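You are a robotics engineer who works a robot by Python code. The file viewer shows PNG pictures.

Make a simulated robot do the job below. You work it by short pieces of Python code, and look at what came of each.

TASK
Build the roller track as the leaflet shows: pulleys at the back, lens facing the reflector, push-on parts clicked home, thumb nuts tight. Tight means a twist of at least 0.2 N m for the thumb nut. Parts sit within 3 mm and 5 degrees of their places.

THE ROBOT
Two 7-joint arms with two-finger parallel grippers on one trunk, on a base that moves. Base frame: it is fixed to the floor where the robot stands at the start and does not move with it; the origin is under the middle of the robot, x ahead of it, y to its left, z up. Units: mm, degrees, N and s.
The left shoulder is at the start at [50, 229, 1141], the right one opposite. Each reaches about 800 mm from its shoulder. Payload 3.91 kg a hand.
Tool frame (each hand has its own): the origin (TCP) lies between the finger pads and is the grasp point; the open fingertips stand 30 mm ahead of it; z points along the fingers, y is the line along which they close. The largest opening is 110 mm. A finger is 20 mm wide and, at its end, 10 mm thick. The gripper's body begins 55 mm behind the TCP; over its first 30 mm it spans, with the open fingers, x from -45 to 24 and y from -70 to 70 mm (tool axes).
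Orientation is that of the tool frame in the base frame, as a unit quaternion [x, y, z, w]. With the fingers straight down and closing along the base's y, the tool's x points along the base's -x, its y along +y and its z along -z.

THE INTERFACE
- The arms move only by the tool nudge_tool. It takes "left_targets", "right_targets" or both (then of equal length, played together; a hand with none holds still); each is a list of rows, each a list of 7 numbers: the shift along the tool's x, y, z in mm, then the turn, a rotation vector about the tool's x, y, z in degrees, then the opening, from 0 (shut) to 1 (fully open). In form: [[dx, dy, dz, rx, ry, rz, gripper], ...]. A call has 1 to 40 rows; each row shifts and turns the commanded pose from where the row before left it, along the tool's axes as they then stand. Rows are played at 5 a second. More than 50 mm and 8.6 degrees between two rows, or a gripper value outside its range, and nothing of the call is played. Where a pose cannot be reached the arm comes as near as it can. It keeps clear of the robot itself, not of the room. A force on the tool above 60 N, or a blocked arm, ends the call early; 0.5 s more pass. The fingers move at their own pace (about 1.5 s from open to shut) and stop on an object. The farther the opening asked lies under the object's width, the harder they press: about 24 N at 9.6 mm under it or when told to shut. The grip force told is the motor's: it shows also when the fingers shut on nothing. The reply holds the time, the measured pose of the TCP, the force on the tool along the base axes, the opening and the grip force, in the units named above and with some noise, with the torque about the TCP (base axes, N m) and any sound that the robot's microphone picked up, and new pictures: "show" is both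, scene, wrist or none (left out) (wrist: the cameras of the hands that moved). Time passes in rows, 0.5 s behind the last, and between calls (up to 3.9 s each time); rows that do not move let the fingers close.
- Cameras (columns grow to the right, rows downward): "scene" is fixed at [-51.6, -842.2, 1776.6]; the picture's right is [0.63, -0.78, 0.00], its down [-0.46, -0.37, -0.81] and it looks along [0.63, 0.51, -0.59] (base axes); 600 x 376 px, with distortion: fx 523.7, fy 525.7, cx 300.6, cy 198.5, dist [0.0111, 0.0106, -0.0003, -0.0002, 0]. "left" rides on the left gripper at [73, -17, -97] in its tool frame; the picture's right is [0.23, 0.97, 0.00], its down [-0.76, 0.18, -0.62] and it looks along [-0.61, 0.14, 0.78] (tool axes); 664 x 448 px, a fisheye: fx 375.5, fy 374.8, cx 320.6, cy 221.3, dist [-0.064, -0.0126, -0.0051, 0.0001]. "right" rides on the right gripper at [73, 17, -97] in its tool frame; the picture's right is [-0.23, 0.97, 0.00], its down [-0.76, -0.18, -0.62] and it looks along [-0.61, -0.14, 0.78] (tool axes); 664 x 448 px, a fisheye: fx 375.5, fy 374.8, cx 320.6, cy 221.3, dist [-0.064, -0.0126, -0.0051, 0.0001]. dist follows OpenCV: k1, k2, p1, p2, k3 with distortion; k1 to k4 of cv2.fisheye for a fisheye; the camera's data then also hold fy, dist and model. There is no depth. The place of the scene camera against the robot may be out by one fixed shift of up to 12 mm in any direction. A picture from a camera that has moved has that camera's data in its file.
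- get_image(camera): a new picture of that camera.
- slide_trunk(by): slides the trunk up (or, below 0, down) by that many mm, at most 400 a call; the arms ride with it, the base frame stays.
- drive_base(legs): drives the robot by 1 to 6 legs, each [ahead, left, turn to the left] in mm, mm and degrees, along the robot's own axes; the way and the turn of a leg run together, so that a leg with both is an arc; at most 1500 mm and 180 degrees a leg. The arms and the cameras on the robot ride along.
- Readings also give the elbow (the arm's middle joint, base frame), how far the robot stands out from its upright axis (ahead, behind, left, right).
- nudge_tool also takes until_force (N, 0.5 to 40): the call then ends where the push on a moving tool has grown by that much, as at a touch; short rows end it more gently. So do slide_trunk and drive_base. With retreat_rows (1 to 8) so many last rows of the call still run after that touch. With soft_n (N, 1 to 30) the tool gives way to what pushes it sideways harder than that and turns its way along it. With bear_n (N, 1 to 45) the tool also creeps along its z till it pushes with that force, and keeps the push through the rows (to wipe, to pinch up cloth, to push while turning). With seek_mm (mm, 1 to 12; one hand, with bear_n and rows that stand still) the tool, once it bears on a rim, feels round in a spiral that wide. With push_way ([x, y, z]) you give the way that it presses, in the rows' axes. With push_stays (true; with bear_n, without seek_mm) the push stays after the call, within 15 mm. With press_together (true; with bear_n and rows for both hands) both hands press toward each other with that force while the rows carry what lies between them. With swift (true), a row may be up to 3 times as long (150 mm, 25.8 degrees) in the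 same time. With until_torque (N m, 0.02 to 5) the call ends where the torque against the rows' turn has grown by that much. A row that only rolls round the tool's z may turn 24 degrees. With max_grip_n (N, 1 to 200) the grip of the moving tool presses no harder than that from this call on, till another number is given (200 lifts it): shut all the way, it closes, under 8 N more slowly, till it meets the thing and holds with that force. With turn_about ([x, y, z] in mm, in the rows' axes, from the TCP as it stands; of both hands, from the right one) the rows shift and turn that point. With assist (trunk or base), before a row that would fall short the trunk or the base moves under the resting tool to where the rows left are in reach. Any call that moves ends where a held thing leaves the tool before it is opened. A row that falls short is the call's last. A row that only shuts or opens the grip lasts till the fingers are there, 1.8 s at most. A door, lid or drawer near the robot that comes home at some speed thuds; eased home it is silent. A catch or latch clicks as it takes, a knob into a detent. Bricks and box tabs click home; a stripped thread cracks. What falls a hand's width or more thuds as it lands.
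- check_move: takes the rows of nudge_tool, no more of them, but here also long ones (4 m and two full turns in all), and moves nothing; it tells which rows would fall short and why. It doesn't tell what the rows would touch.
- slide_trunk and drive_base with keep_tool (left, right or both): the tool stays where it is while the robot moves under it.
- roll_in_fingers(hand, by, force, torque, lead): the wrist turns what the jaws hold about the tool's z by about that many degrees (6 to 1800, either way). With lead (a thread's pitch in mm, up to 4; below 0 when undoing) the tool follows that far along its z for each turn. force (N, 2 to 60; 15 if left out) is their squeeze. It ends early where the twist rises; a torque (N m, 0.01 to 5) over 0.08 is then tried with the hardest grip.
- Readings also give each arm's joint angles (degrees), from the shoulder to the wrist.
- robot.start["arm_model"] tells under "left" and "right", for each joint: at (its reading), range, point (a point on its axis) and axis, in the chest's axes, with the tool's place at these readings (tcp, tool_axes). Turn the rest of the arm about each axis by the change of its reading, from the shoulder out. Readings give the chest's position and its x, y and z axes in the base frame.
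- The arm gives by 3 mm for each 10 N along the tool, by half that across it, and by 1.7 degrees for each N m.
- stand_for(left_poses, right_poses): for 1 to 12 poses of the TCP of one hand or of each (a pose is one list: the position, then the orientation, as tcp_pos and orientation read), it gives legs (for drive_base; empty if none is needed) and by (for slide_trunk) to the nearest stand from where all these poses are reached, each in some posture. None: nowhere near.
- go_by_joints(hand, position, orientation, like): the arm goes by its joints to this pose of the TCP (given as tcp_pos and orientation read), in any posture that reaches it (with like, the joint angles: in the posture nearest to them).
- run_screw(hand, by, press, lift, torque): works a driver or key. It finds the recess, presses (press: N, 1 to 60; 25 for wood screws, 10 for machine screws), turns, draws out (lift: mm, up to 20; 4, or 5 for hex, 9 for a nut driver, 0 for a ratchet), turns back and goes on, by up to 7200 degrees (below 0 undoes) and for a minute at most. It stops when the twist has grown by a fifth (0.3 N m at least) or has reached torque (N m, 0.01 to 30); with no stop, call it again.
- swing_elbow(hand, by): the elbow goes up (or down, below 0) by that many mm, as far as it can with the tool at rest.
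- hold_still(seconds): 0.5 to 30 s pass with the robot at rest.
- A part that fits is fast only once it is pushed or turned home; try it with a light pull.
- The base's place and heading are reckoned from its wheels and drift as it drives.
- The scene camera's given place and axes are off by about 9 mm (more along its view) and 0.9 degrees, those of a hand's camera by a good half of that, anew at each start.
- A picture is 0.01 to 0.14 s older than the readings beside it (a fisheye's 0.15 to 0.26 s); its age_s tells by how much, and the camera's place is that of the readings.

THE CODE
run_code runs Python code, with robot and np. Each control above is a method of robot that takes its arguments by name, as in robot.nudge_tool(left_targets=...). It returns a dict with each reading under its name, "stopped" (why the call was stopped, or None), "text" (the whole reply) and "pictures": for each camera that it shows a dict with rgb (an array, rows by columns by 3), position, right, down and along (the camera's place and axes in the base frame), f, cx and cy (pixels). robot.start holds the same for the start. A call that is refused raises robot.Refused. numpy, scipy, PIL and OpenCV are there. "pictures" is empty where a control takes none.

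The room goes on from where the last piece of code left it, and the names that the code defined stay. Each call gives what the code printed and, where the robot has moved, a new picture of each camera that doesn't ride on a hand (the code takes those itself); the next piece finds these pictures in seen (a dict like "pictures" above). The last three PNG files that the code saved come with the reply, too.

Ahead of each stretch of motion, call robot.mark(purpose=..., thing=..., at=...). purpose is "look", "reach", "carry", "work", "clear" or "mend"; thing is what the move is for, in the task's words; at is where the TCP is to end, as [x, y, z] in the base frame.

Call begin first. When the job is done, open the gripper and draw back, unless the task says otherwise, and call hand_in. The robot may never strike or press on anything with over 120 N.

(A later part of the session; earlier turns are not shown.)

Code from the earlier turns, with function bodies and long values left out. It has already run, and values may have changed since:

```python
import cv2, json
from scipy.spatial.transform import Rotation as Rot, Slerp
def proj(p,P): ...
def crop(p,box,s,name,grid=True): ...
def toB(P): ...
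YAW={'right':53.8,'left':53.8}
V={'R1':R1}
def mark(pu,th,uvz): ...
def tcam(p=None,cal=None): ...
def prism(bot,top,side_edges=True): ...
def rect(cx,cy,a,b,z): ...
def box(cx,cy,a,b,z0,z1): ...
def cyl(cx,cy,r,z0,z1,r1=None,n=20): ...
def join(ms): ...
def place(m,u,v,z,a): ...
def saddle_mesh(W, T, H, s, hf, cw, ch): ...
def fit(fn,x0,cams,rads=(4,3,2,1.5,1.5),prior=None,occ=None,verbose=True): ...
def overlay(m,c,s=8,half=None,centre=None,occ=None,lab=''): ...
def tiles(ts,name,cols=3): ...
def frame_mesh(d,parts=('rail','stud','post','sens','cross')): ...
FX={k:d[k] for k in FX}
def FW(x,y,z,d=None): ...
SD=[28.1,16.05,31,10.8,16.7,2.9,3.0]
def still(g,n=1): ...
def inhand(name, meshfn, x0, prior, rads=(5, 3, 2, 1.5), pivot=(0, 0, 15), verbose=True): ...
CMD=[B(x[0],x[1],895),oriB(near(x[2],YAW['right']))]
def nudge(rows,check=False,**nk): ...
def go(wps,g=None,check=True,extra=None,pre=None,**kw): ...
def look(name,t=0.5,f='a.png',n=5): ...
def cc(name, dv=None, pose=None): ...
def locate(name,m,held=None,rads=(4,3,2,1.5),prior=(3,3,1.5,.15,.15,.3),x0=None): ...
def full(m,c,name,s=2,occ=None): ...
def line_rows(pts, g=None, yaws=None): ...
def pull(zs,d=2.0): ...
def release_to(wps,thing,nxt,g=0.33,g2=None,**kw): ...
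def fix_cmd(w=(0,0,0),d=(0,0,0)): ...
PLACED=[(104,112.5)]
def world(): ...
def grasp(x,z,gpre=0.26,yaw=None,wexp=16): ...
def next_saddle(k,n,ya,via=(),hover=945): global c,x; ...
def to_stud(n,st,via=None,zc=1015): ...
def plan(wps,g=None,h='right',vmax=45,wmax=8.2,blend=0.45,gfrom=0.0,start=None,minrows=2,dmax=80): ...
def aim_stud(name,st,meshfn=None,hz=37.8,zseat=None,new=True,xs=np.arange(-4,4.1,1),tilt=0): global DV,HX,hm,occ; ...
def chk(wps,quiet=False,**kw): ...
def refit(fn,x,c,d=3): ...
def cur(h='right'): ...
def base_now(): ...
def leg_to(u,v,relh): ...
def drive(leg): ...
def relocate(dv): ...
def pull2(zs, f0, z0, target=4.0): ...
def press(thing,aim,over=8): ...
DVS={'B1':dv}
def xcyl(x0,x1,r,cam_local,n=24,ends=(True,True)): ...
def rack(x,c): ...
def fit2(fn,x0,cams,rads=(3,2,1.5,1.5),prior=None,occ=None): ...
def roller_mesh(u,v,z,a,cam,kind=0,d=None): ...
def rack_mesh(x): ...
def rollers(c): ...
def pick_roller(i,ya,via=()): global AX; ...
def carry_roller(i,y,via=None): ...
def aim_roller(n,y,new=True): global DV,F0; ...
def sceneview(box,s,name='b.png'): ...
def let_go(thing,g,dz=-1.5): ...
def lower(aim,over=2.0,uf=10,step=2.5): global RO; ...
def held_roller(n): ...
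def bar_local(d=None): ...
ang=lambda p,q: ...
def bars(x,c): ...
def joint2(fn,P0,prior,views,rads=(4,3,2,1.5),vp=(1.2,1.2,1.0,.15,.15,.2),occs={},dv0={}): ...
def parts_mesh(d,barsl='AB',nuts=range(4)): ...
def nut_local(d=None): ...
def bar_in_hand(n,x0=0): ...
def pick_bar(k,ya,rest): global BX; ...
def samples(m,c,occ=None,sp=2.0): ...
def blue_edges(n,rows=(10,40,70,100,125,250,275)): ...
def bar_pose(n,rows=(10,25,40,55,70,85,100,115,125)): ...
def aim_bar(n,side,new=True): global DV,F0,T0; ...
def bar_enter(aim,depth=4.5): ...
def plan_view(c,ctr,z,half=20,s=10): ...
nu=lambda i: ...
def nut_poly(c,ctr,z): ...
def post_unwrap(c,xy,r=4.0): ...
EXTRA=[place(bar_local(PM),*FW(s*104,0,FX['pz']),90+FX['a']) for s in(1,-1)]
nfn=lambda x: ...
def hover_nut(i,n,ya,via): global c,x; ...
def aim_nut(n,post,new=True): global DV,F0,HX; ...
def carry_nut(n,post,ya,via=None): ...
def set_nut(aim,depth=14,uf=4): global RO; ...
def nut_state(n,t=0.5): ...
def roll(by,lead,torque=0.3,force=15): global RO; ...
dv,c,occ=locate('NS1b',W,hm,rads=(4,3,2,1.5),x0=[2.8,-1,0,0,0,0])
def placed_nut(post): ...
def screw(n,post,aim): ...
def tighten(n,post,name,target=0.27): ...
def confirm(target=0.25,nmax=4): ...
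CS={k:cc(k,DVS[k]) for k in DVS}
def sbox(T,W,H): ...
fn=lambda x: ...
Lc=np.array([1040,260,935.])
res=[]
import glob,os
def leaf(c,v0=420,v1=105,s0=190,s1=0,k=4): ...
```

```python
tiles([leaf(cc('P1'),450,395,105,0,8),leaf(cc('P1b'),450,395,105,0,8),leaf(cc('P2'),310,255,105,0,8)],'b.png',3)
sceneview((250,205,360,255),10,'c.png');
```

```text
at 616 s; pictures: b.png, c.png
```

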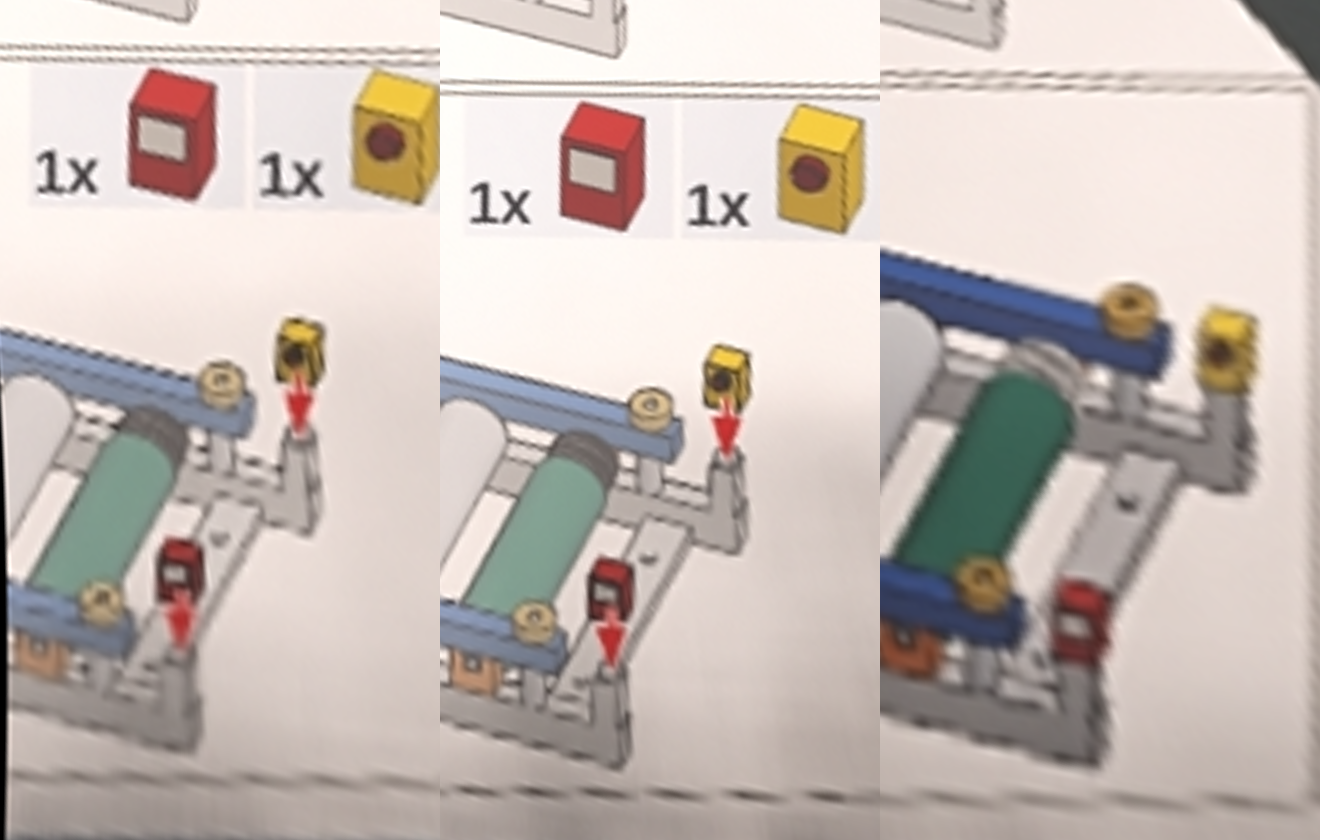

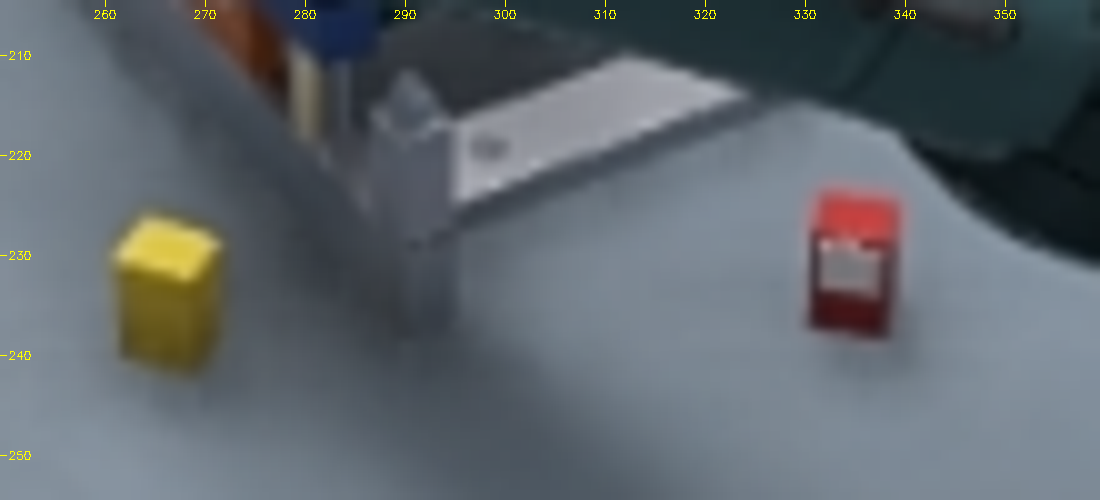

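```python
placed_nut((-104,-150))
mark('clear','thumb nut',(735.2,142.5,1000));nudge(still(0.4,2))
mark('reach','sensor',(672.2,114.4,896))
P=toB(CMD[0]);go([(P[0],P[1],1006,YAW['right']),(672.2,114.4,1006,-147.1),(672.2,114.4,938,-147.1)],vmax=30)
look('Y0')
def sens_local():
    L=cyl(0,0,6,0,5);v=L[0];L=(np.c_[9+v[:,2],v[:,0],22+v[:,1]],L[1],L[2]);return join([sbox(17.9,21.8,33.9),L])
YM=place(sens_local(),672.25,114.4,857,32.85)
dv,c,_=locate('Y0',YM,rads=(8,6,4,3,2,1.5));DVS['Y0']=dv;full(join([YM,world()]),c,'a.png');tiles([overlay(YM,c,7)],'b.png')
```

```text
t=616.9 right uvz=[736.7 144.  972. ] yaw=-141.0 lean=[0.05 0.16] w=44.4 gf=0.0 F=[ 0.3 -0.2  0.8] T=[-0.03  0.02  0.01] q=[46.1, 48.4, -57.9, 122.7, -115.3, 101.5, 58.4] elb=[ 757. -152. 1107.] chest=[343.1, -6.2, 1254.5] stop=None
   >> left_mean force: [0.22, 0.04, -0.1] | right_mean force: [0.2, -0.07, 0.05]
    cmd [735.22 142.49 972.  ]
t=618.7 right uvz=[673.1 116.2 938.9] yaw=-147.0 lean=[-0.05  0.36] w=44.4 gf=0.1 F=[0.3 0.6 1. ] T=[-0.01 -0.01  0.01] q=[43.9, 53.1, -69.3, 133.2, -121.2, 94.3, 74.5] elb=[ 749. -176. 1112.] chest=[343.9, -6.4, 1253.7] stop=None
    cmd [672.2 114.4 938. ]
locate [ 0.22  0.33 -0.77  0.05 -0.03  0.03] sd [0.33 0.2  0.67 0.15 0.14 0.26] n 157 / 182 rms 0.39 good 0.66
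at 619 s; pictures: scene, a.png, b.png
```

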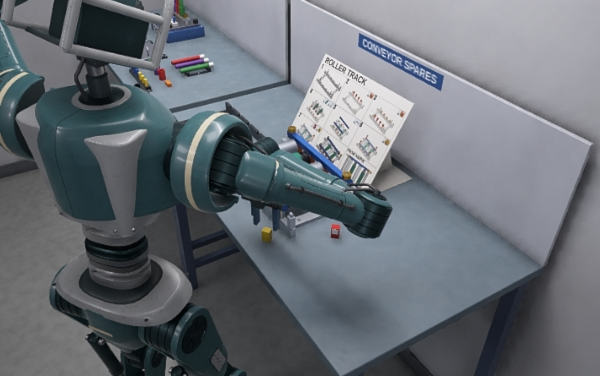

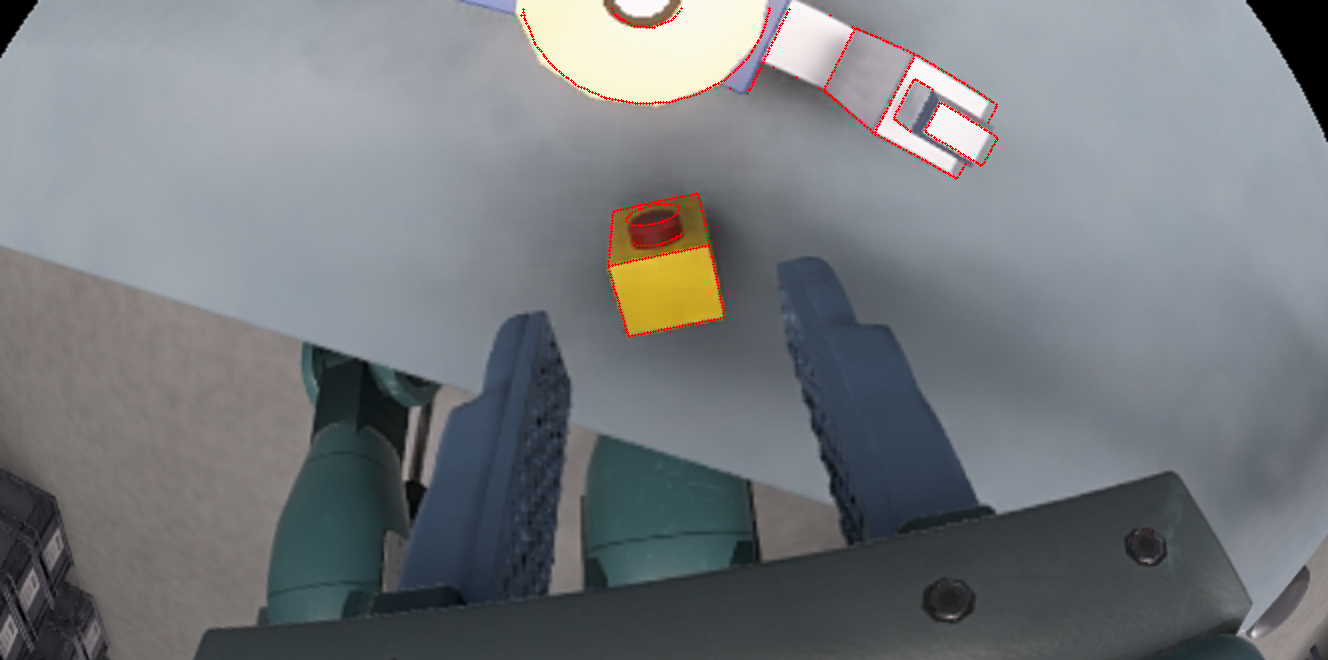

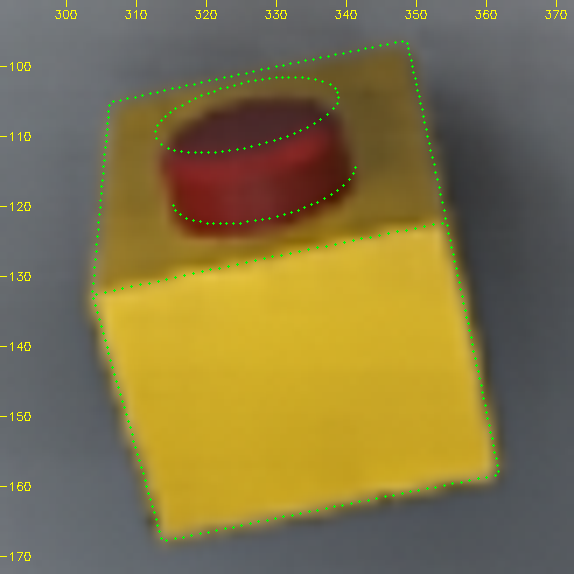

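```python
def sens_local():
    L=cyl(0,0,6,0,4.2);v=L[0];L=(np.c_[9+v[:,2],v[:,0],23.5+v[:,1]],L[1],L[2]);return join([sbox(17.9,21.8,33.9),L])
YM=place(sens_local(),672.25,114.4,857,32.85)
dv,c,_=locate('Y0',YM,rads=(3,2,1.5))
grasp([672.25-dv[0],114.4-dv[1],-147.1],896.5,gpre=0.31,yaw=-147.1,wexp=21.5)
T=FW(104,-FX['ky'],FX['kz']);mark('carry','sensor',(T[0],T[1],T[2]+39))
P=toB(CMD[0]);go([(P[0],P[1],1020,-147.1),(800,80,1022,-80),(T[0],T[1],1020,-2),(T[0],T[1],996,-2)],vmax=36,dmax=30)
aim=aim_stud('Y1',(104,-FX['ky']),meshfn=sens_local,hz=39,zseat=FX['kz'])
```

```text
locate [ 0.32  0.38 -0.61  0.05 -0.03  0.02] sd [0.31 0.19 0.63 0.15 0.14 0.26] n 175 / 184 rms 0.37 good 0.71
t=621.3 right uvz=[673.7 114.8 896.5] yaw=-147.0 lean=[-0.05  0.36] w=21.5 gf=23.9 F=[ 0.2  0.1 -0.5] T=[ 0.05 -0.02 -0.01] q=[39.8, 52.4, -72.3, 128.9, -127.4, 89.2, 72.4] elb=[ 740. -178. 1102.] chest=[343.9, -6.3, 1253.6] stop=None
   >> left_mean force: [0.08, -0.04, -0.1] | right_mean force: [0.09, 0.08, -0.22]
    cmd [671.93 114.02 896.5 ]
t=626.3 right uvz=[943.4  86.5 996.3] yaw=-2.0 lean=[-0.13  0.1 ] w=21.5 gf=24.2 F=[-0.  -0.3 -0.4] T=[ 0.01 -0.04  0.  ] q=[64.5, 55.4, -64.9, 85.6, -104.2, 92.4, -117.6] elb=[ 783. -167. 1178.] chest=[344.0, -6.3, 1253.9] stop=None
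    cmd [941.36  84.57 996.  ]
in hand [-1.1  -0.12 40.85  0.59  0.01 -0.  ] good 0.79
locate [-2.15 -2.07 -0.53  0.04 -0.   -0.07] sd [0.18 0.11 0.25 0.07 0.09 0.05] n 664 / 819 rms 0.47 good 0.55
aim [942.41  86.75 963.58   0.11] shift [1.05 2.18]
at 627 s; pictures: scene, a.png, b.png
```

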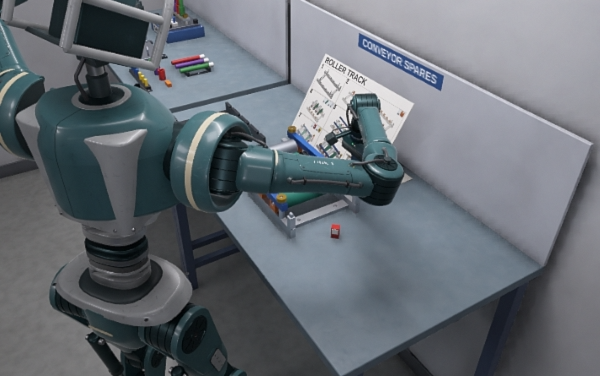

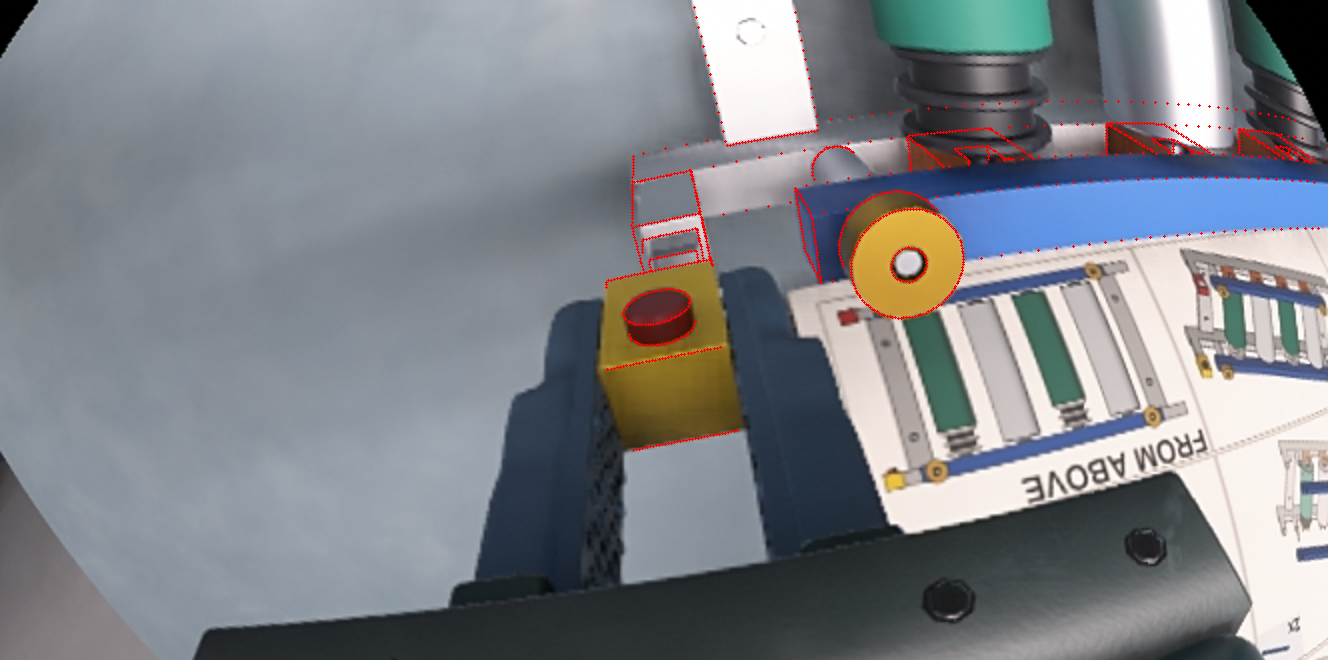

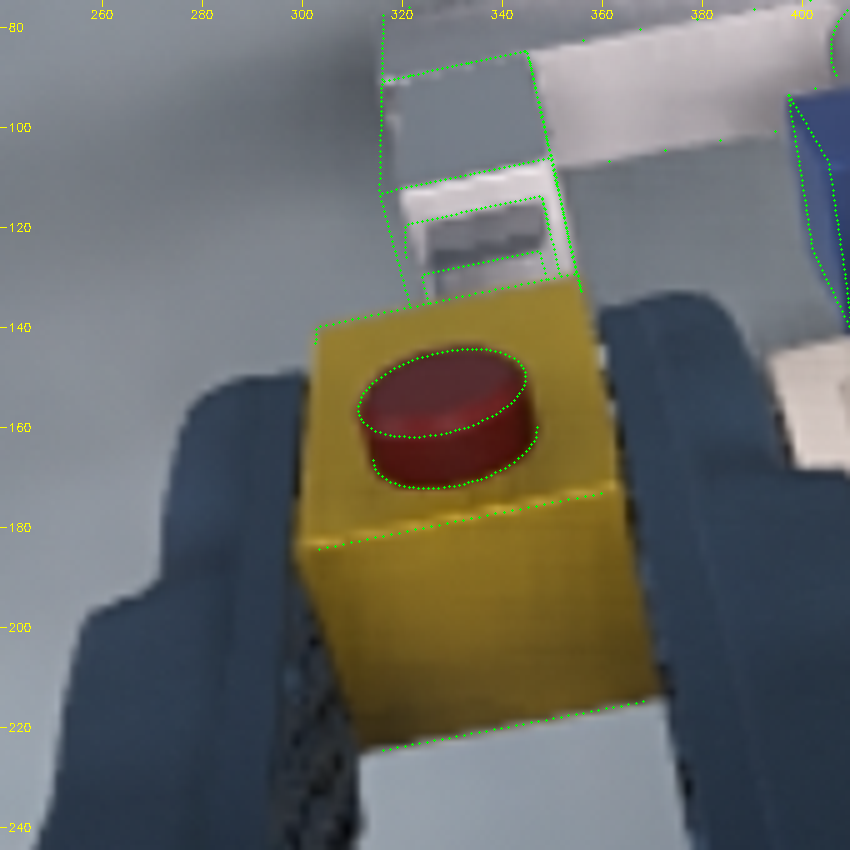

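```python
DVS['Y1']=DV
dv,c,_=locate('Y0',join([YM,world()]),rads=(3,2,1.5),x0=DVS['Y0']);DVS['Y0']=dv
CS['Y0']=cc('Y0',DVS['Y0']);CS['Y1']=cc('Y1',DVS['Y1'])
ts=[]
for k,sx in (('Y0',-104),('Y1',104),('NP4',-104),('NS4',-104),('N0',-104),('NP3',104),('NS3',104),('c4',104),('B1',-104)):
    c=CS[k];T=np.array(FW(sx,-200,925));q=proj(c,T[None])[0];D=np.linalg.norm(T-c['position']);half=int(375*16/D);s=int(210/half)
    x0,y0=int(q[0])-half,int(q[1])-half
    im=crop(c,(x0,y0,x0+2*half,y0+2*half),s,None);cv2.putText(im,k,(5,im.shape[0]-6),0,.6,(0,0,255),2);ts.append(im)
tiles(ts,'c.png',3)
```

```text
locate [ 0.32  0.1  -1.04  0.26  0.13 -0.06] sd [0.04 0.07 0.15 0.06 0.05 0.06] n 542 / 585 rms 0.51 good 0.57
at 627 s; pictures: c.png
```

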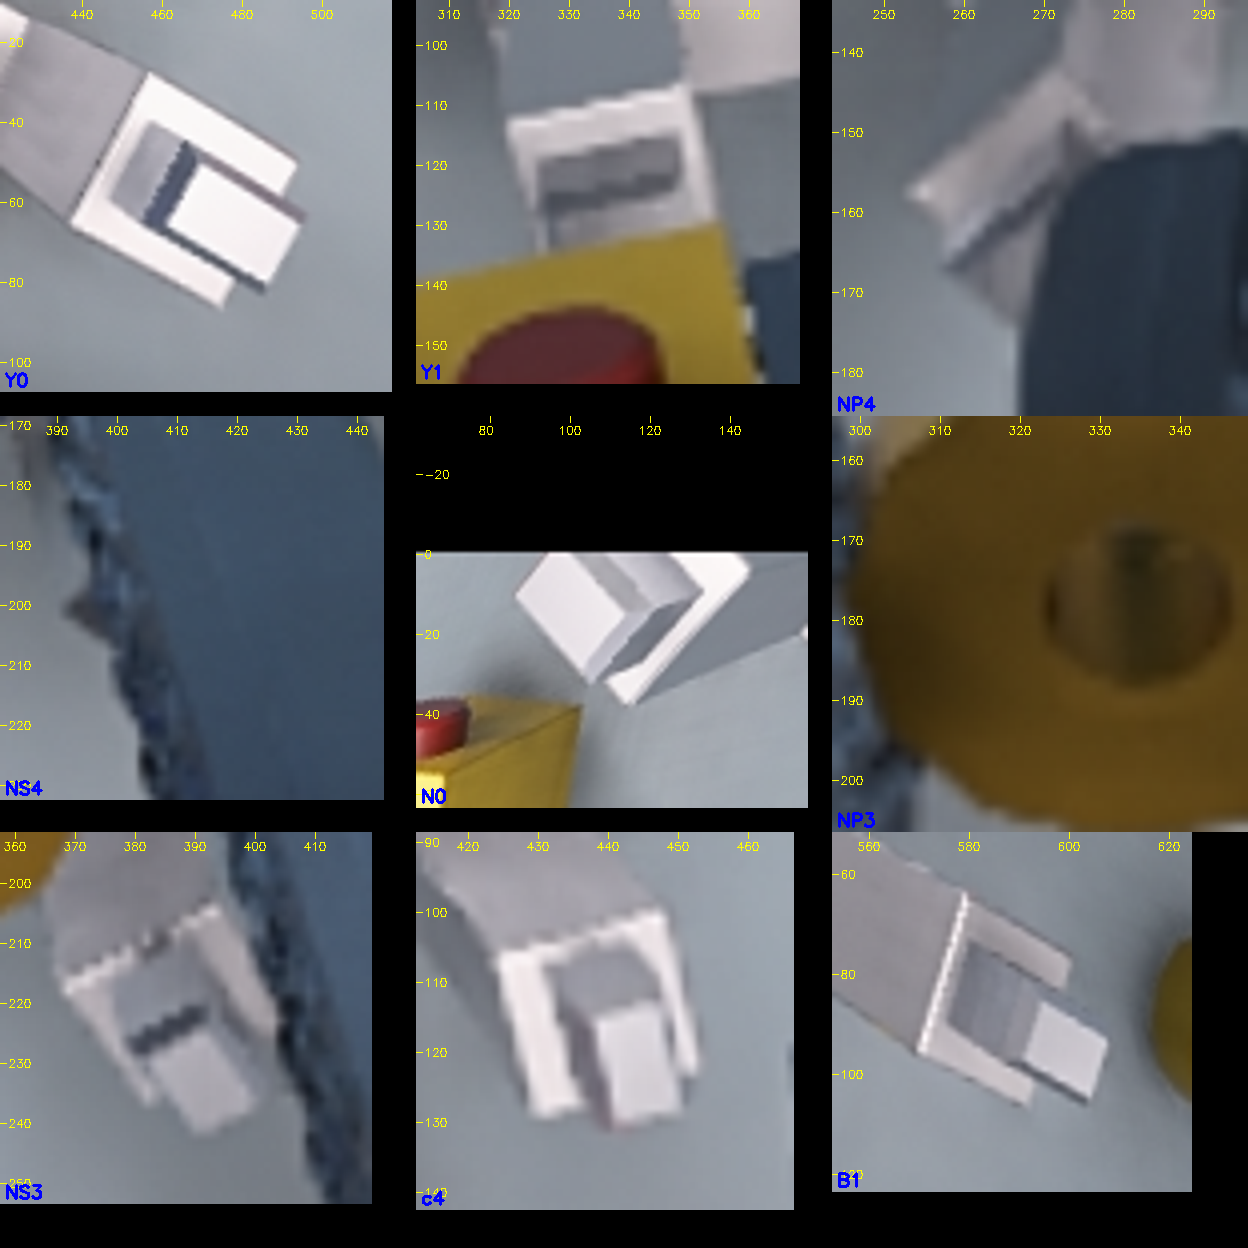

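```python
def spost(sx,ky,pw,pl,kz,sw,sl,hh,ch,ci):
    ms=[box(sx,-ky,pw,pl,FX['rh'],kz),box(sx,-ky,sw,sl,kz,kz+hh-ch)]
    b=prism(rect(sx,-ky,sw,sl,kz+hh-ch),rect(sx,-ky,sw-ci,sl-ci,kz+hh));ms.append((b[0],b[1],b[2][4:8]))
    return place(join(ms),FX['u'],FX['v'],0,FX['a'])
fnp=lambda x:join([spost(104+x[9],*x[:9]),spost(-104+x[10],*x[:9])])
ks=['Y0','Y1','NS3','c4','B1']
SP,_=fit(fnp,[200,16,16,922,8,12,10,2,2.4,0,0],[CS[k] for k in ks],rads=(2.5,2,1.5,1.2),occ=occ,prior=[2]*11)
ts=[]
for k,sx in zip(ks,(-104,104,104,104,-104)):
    c=CS[k];T=np.array(FW(sx,-200,925));q=proj(c,T[None])[0];D=np.linalg.norm(T-c['position']);half=int(375*18/D);s=int(230/half)
    ts.append(overlay(fnp(SP),c,s,half,q,occ if k=='Y1' else None,k))
tiles(ts,'c.png',3)
```

```text
fit [199.83  15.07  15.27 922.64   7.87  11.77  10.33   2.09   2.07  -0.17   0.04] sd [0.03 0.03 0.04 0.05 0.03 0.05 0.06 0.09 0.04 0.02 0.01] n 938 / 1068 rms 0.31 good 0.75
at 627 s; pictures: c.png
```

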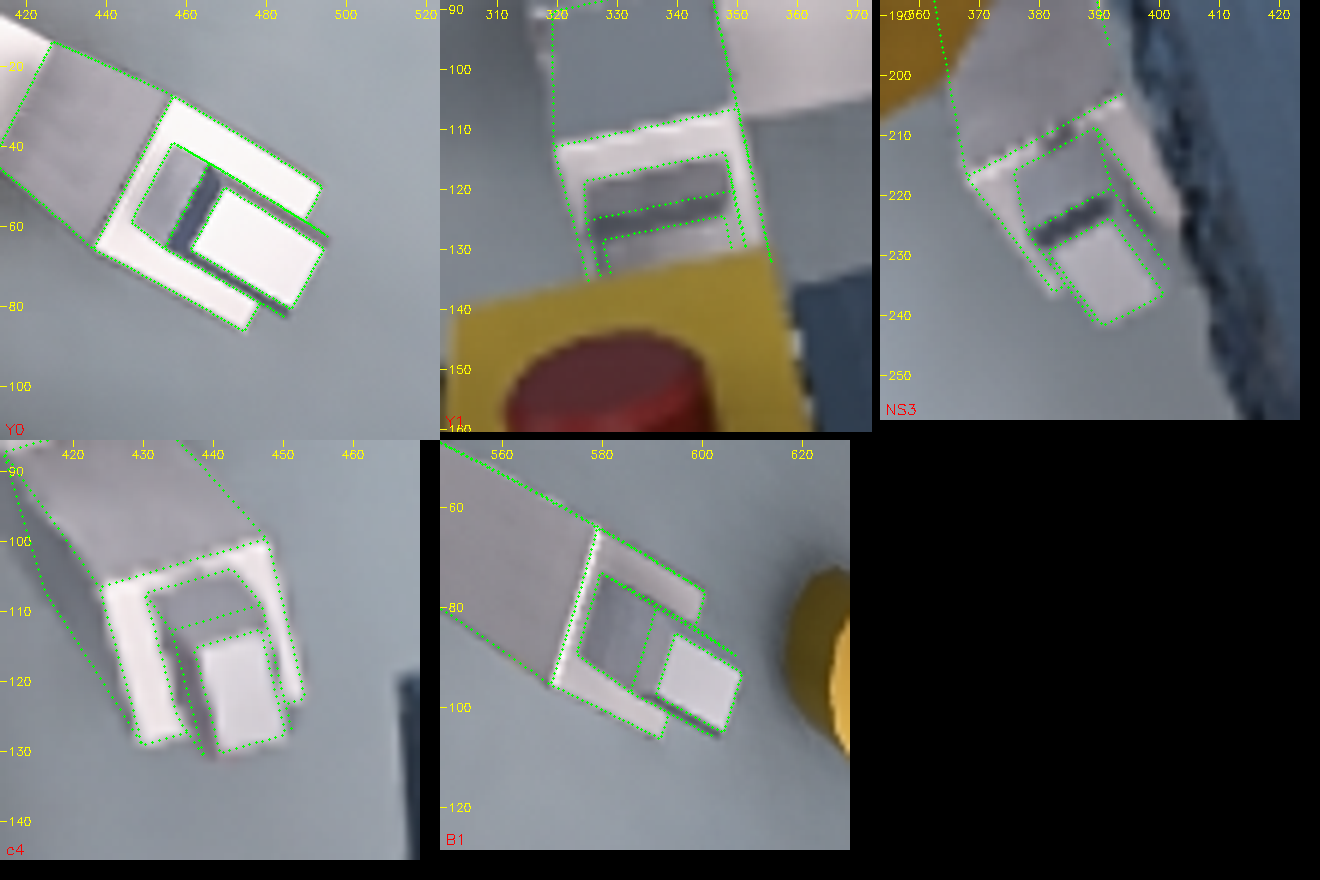

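```python
def world():
    return join([frame_mesh(FX,('rail','stud','post','cross')),fnp(SP)]+[place(saddle_mesh(*SD),*FW(a,b,FX['rh']),90+FX['a']) for a,b in PLACED]+EXTRA)
def sens_p(T,W,H,r,l,z):
    L=cyl(0,0,r,0,l);v=L[0];L=(np.c_[T/2+v[:,2],v[:,0],z+v[:,1]],L[1],L[2]);return join([sbox(T,W,H),L])
xs,_=fit(lambda x:place(sens_p(*x[3:]),x[0],x[1],857,x[2]),[672.25,114.4,32.85,17.9,21.8,33.9,6,4.2,23.5],[CS[k] for k in('B1','NP4','cA','Y0')],rads=(2,1.5,1.2))
for pz in (.2,1,5):
    for z0 in (39,41.5): inhand('Y1',sens_local,[-.6*(z0-39),0,z0,0,0,0],[3,.3,pz,1,.05,.02],rads=(3,2,1.5,1.5))
q=tcam('Y1');q.pop('w',None)
def fh(x):
    v,f,e=sens_local();v=v*[1,-1,-1];R=Rot.from_euler('yzx',x[3:6],degrees=True).as_matrix();return v@R.T+x[:3],f,e
x,_=fit(fh,[-1,0,41,0,0,0],[q],rads=(2,1.5,1.2),prior=[3,.5,5,2,.05,.02]);tiles([overlay(fh(x),q,8),overlay(fh([0.3,0,38.7,0,0,0]),q,8)],'c.png')
```

```text
fit [672.21 114.28  32.76  17.92  21.74  33.55   5.76   4.54  23.84] sd [0.03 0.03 0.13 0.04 0.04 0.06 0.09 0.09 0.15] n 603 / 672 rms 0.28 good 0.79
fit [-1.09 -0.14 40.8   0.51  0.01 -0.  ] sd [0.12 0.05 0.22 0.12 0.05 0.02] n 147 / 152 rms 0.41 good 0.79
fit [-1.3  -0.17 41.25  0.66  0.01 -0.  ] sd [0.11 0.05 0.19 0.11 0.05 0.02] n 148 / 152 rms 0.40 good 0.80
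fit [-1.2  -0.16 41.08  0.63  0.01 -0.  ] sd [0.12 0.05 0.21 0.12 0.05 0.02] n 149 / 152 rms 0.39 good 0.82
fit [-1.23 -0.16 41.08  0.59  0.01 -0.  ] sd [0.12 0.05 0.21 0.12 0.05 0.02] n 147 / 152 rms 0.42 good 0.79
fit [-1.22 -0.16 41.09  0.63  0.01 -0.  ] sd [0.12 0.05 0.21 0.12 0.05 0.02] n 148 / 152 rms 0.40 good 0.80
fit [-1.21 -0.14 41.06  0.58  0.01 -0.  ] sd [0.12 0.05 0.21 0.12 0.05 0.02] n 147 / 151 rms 0.40 good 0.81
fit [-0.84 -0.05 39.83 -0.74  0.02 -0.01] sd [0.09 0.03 0.16 0.12 0.05 0.02] n 233 / 282 rms 0.39 good 0.62
at 627 s; pictures: c.png
```

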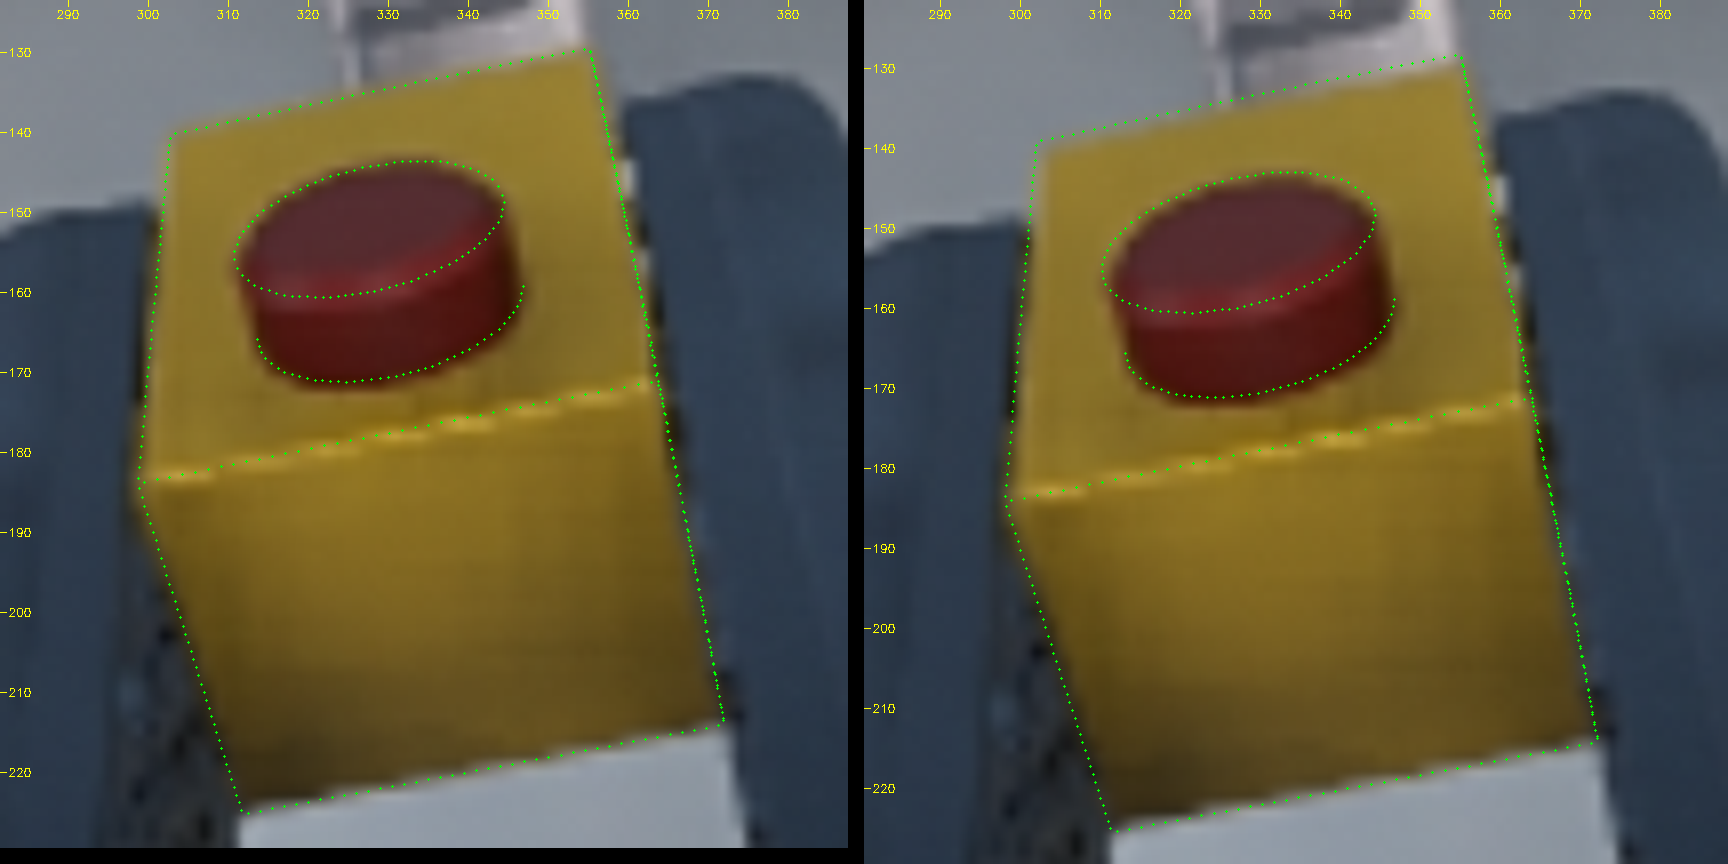

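```python
sens_local=lambda:sens_p(*xs[3:])
aim=aim_stud('Y1',(104+SP[9],-SP[0]),meshfn=sens_local,hz=39.3,zseat=922.5,new=False)
assert abs(aim[0]-942.6)<.8 and abs(aim[1]-87.8)<.7
ok=press('sensor',aim,over=8);print(ok)
look('Y2',t=0)
```

```text
in hand [-0.56  0.06 39.27 -0.52  0.01 -0.  ] good 0.63
locate [-2.01 -2.03 -0.73  0.06 -0.01 -0.03] sd [0.17 0.1  0.23 0.07 0.09 0.04] n 704 / 839 rms 0.44 good 0.59
aim [942.66  87.51 962.5    0.08] shift [1.3  2.95]
t=629.8 right uvz=[945.1  89.9 962. ] yaw=-2.0 lean=[0.1  0.13] w=21.5 gf=23.9 F=[ 1.5 -1.8 14.3] T=[-0.11  0.21 -0.07] q=[61.6, 53.7, -66.2, 82.7, -106.2, 88.1, -118.5] elb=[ 778. -158. 1167.] chest=[342.3, -5.7, 1255.1] stop=None
   >> heard: snap
    cmd [942.66  87.51 954.5 ]
t=630.6 right uvz=[944.8  89.8 961.9] yaw=-1.5 lean=[0.1  0.13] w=21.5 gf=24.4 F=[ 2.8 -0.5  0.6] T=[-0.04 -0.08 -0.04] q=[61.7, 53.9, -66.3, 83.3, -106.3, 88.2, -118.4] elb=[ 777. -161. 1166.] chest=[343.7, -7.0, 1254.7] stop=None
   >> left_mean force: [0.45, 0.26, -0.39] | right_mean force: [1.91, -0.34, -0.19] | heard: pop
    cmd [942.66  87.51 962.5 ]
pull -0.19 k 1.81125
False
at 631 s; pictures: scene, b.png, a.png
```

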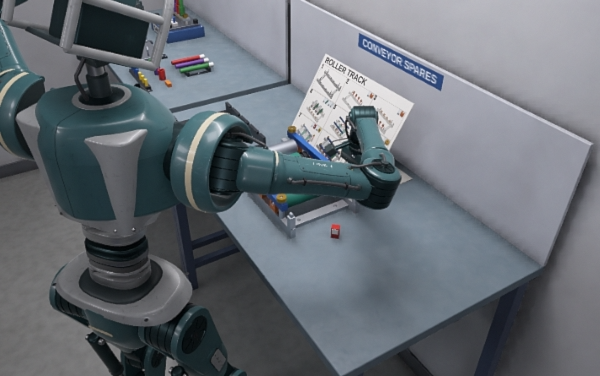

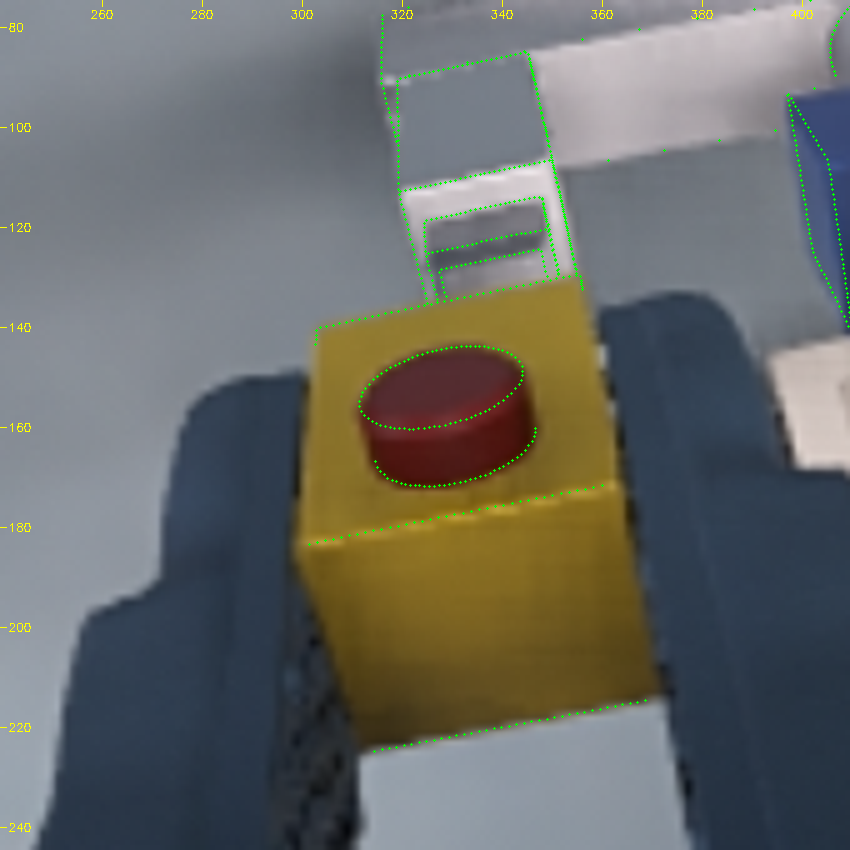

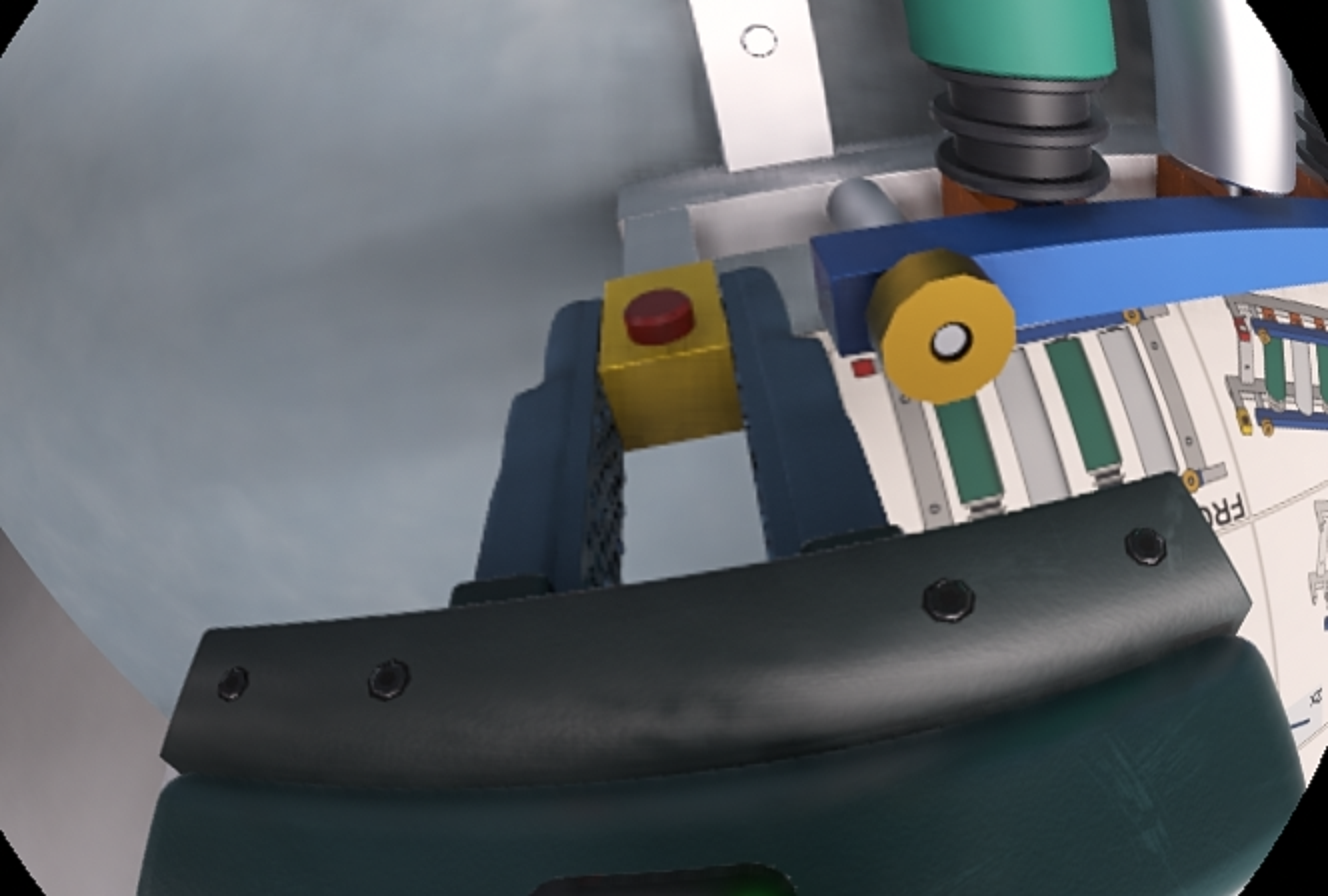

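```python
u,v=aim[0]+.4,aim[1]
mark('mend','lift the sensor clear and press it home again',(u,v,962.5))
nudge(line_rows([[u,v,z] for z in (966,971,975)]))
r=nudge(line_rows([[u,v,z] for z in np.linspace(972.5,953,9)])+still(0,2),until_force=30)
print('snap' in r['text'])
if 'snap' in r['text']:
    mark('work','check the sensor with a light pull',(u,v,962.5))
    r=nudge(line_rows([[u,v,z] for z in (955,957,958.5,959.7,960.5,961)])+still(0,2))
```

```text
t=632.0 right uvz=[944.1  89.4 974.5] yaw=-1.5 lean=[0.1  0.13] w=21.5 gf=24.4 F=[ 0.2 -0.8 -0.1] T=[-0.02  0.02 -0.01] q=[62.7, 54.3, -65.8, 84.1, -105.5, 89.8, -118.2] elb=[ 777. -159. 1169.] chest=[343.6, -6.9, 1254.8] stop=None
    cmd [943.06  87.51 975.  ]
t=634.4 right uvz=[945.1  89.  962.6] yaw=-1.5 lean=[0.19 0.26] w=21.5 gf=23.7 F=[-1.3 -0.6 18.4] T=[-0.12  0.17 -0.05] q=[61.6, 53.7, -66.2, 82.6, -106.2, 88.0, -118.9] elb=[ 780. -157. 1167.] chest=[342.7, -5.3, 1253.5] stop=None
   >> left_mean force: [0.26, 0.14, 0.02] | right_mean force: [-0.85, -0.47, 17.72] | heard: snap
    cmd [943.06  87.51 953.  ]
True
t=636.1 right uvz=[945.2  88.9 962.6] yaw=-1.5 lean=[0.19 0.26] w=21.5 gf=23.8 F=[2.2 2.1 2.4] T=[ 0.08 -0.03 -0.06] q=[61.6, 53.9, -66.2, 83.2, -106.1, 88.0, -118.6] elb=[ 778. -163. 1168.] chest=[343.7, -5.6, 1253.2] stop=None
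   >> left_mean force: [0.09, -0.01, -0.59] | right_mean force: [2.02, 1.44, 1.91]
    cmd [943.06  87.51 961.  ]
at 636 s; pictures: scene
```

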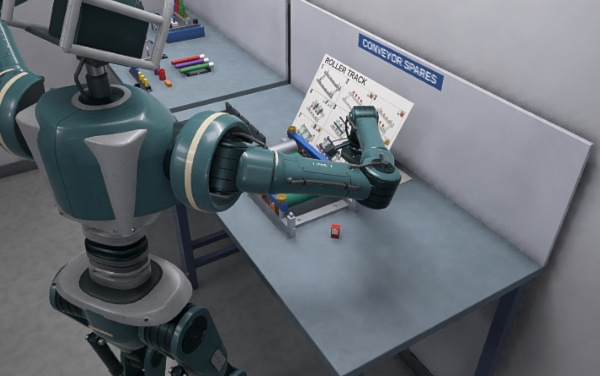

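```python
r=nudge(line_rows([[u+.2,v+.3,z] for z in (961.8,962.5,963.0,963.4)])+still(0,2));print(r['text'][-300:])
```

```text
t=637.4 right uvz=[945.2  88.9 962.6] yaw=-1.5 lean=[0.19 0.26] w=21.5 gf=24.4 F=[ 0.5  3.  -1.7] T=[ 0.07 -0.05 -0.02] q=[61.6, 54.0, -66.3, 83.3, -106.1, 88.1, -118.5] elb=[ 778. -163. 1168.] chest=[344.0, -5.7, 1253.2] stop=None
   >> left_mean force: [0.17, 0.21, -0.3] | right_mean force: [2.82, 2.08, -2.0]
    cmd [943.26  87.81 963.4 ]
a turn about the tool's z of: [310.0, -50.0]
trunk travel left (down, up): [-474.0, 29.0]
robot x, y, heading: [346.2, -3.8, 15.0]
stands out: [558.0, 295.0, 529.0, 536.0]
chest position: [344.0, -5.7, 1253.2]
chest axes: [[0.9644, 0.2645, -0.0005], [-0.2645, 0.9644, -0.0001], [0.0004, 0.0002, 1.0]]
at 637 s; pictures: scene
```

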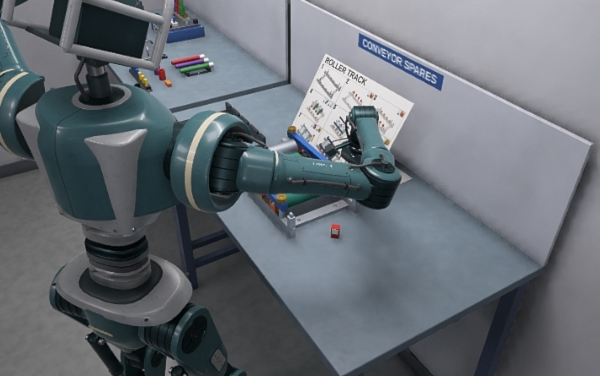

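```python
P=toB(CMD[0]);wps=[(P[0],P[1],1022,YAW['right']),(830.1,28.4,1005,45.4),(830.1,28.4,938,45.4)]
assert chk(wps+[(830.1,28.4,896,45.4)],dmax=28)
release_to(wps,'sensor','reflector',g=0.29,vmax=34,dmax=28)
EXTRA.append(place(sens_local(),*FW(104+SP[9],-SP[0],922.5),180+FX['a']))
look('Z0')
def refl_local(): return join([sbox(17.9,21.75,33.55),box(9.2,0,.6,18,16.5,30.5),box(-9.2,0,.6,18,16.5,30.5)])
RM=place(sbox(17.8,21.75,33.5),830.1,28.4,857,45.4)
dv,c,_=locate('Z0',RM,rads=(8,6,4,3,2,1.5),prior=(3,3,1.5,.15,.15,1));DVS['Z0']=dv;full(join([RM,world()]),c,'a.png');tiles([overlay(place(refl_local(),830.1,28.4,857,45.4),c,7),overlay(EXTRA[-1],c,5)],'b.png')
```

```text
11 every row is in reach
t=638.5 right uvz=[944.5  88.8 963. ] yaw=-1.5 lean=[0.19 0.26] w=31.5 gf=0.1 F=[0.9 0.1 0.2] T=[ 0.03 -0.01 -0.03] q=[61.6, 53.9, -66.3, 83.3, -106.2, 88.1, -118.4] elb=[ 778. -163. 1168.] chest=[343.6, -5.9, 1253.2] stop=None
    cmd [943.26  87.81 961.9 ]
t=641.2 right uvz=[831.8  28.8 937.1] yaw=45.5 lean=[0. 0.] w=31.5 gf=0.1 F=[ 0.1 -0.6  0.3] T=[ 0.01 -0.02 -0.01] q=[51.4, 72.0, -69.6, 113.5, -107.2, 79.3, -150.8] elb=[ 736. -247. 1188.] chest=[343.6, -5.9, 1253.2] stop=None
    cmd [830.1  28.4 938. ]
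locate [-3.08 -2.41 -1.52  0.02  0.02  0.02] sd [0.31 0.26 0.66 0.14 0.14 0.41] n 168 / 168 rms 0.28 good 0.89
Traceback (most recent call last):
  File "code111", line 9, in <module>
    dv,c,_=locate('Z0',RM,rads=(8,6,4,3,2,1.5),prior=(3,3,1.5,.15,.15,1));DVS['Z0']=dv;full(join([RM,world()]),c,'a.png');tiles([overlay(place(refl_local(),830.1,28.4,857,45.4),c,7),overlay(EXTRA[-1],c,5)],'b.png')
                                                                                                                                                                                      ~~~~~~~^^^^^^^^^^^^^^^
  File "code17", line 93, in overlay
    if half is None: half=int(np.abs(q-centre).max()+6)
                              ~~~~~~~~~~~~~~~~~~~~^^
ValueError: zero-size array to reduction operation maximum which has no identity
at 642 s; pictures: scene, a.png
```

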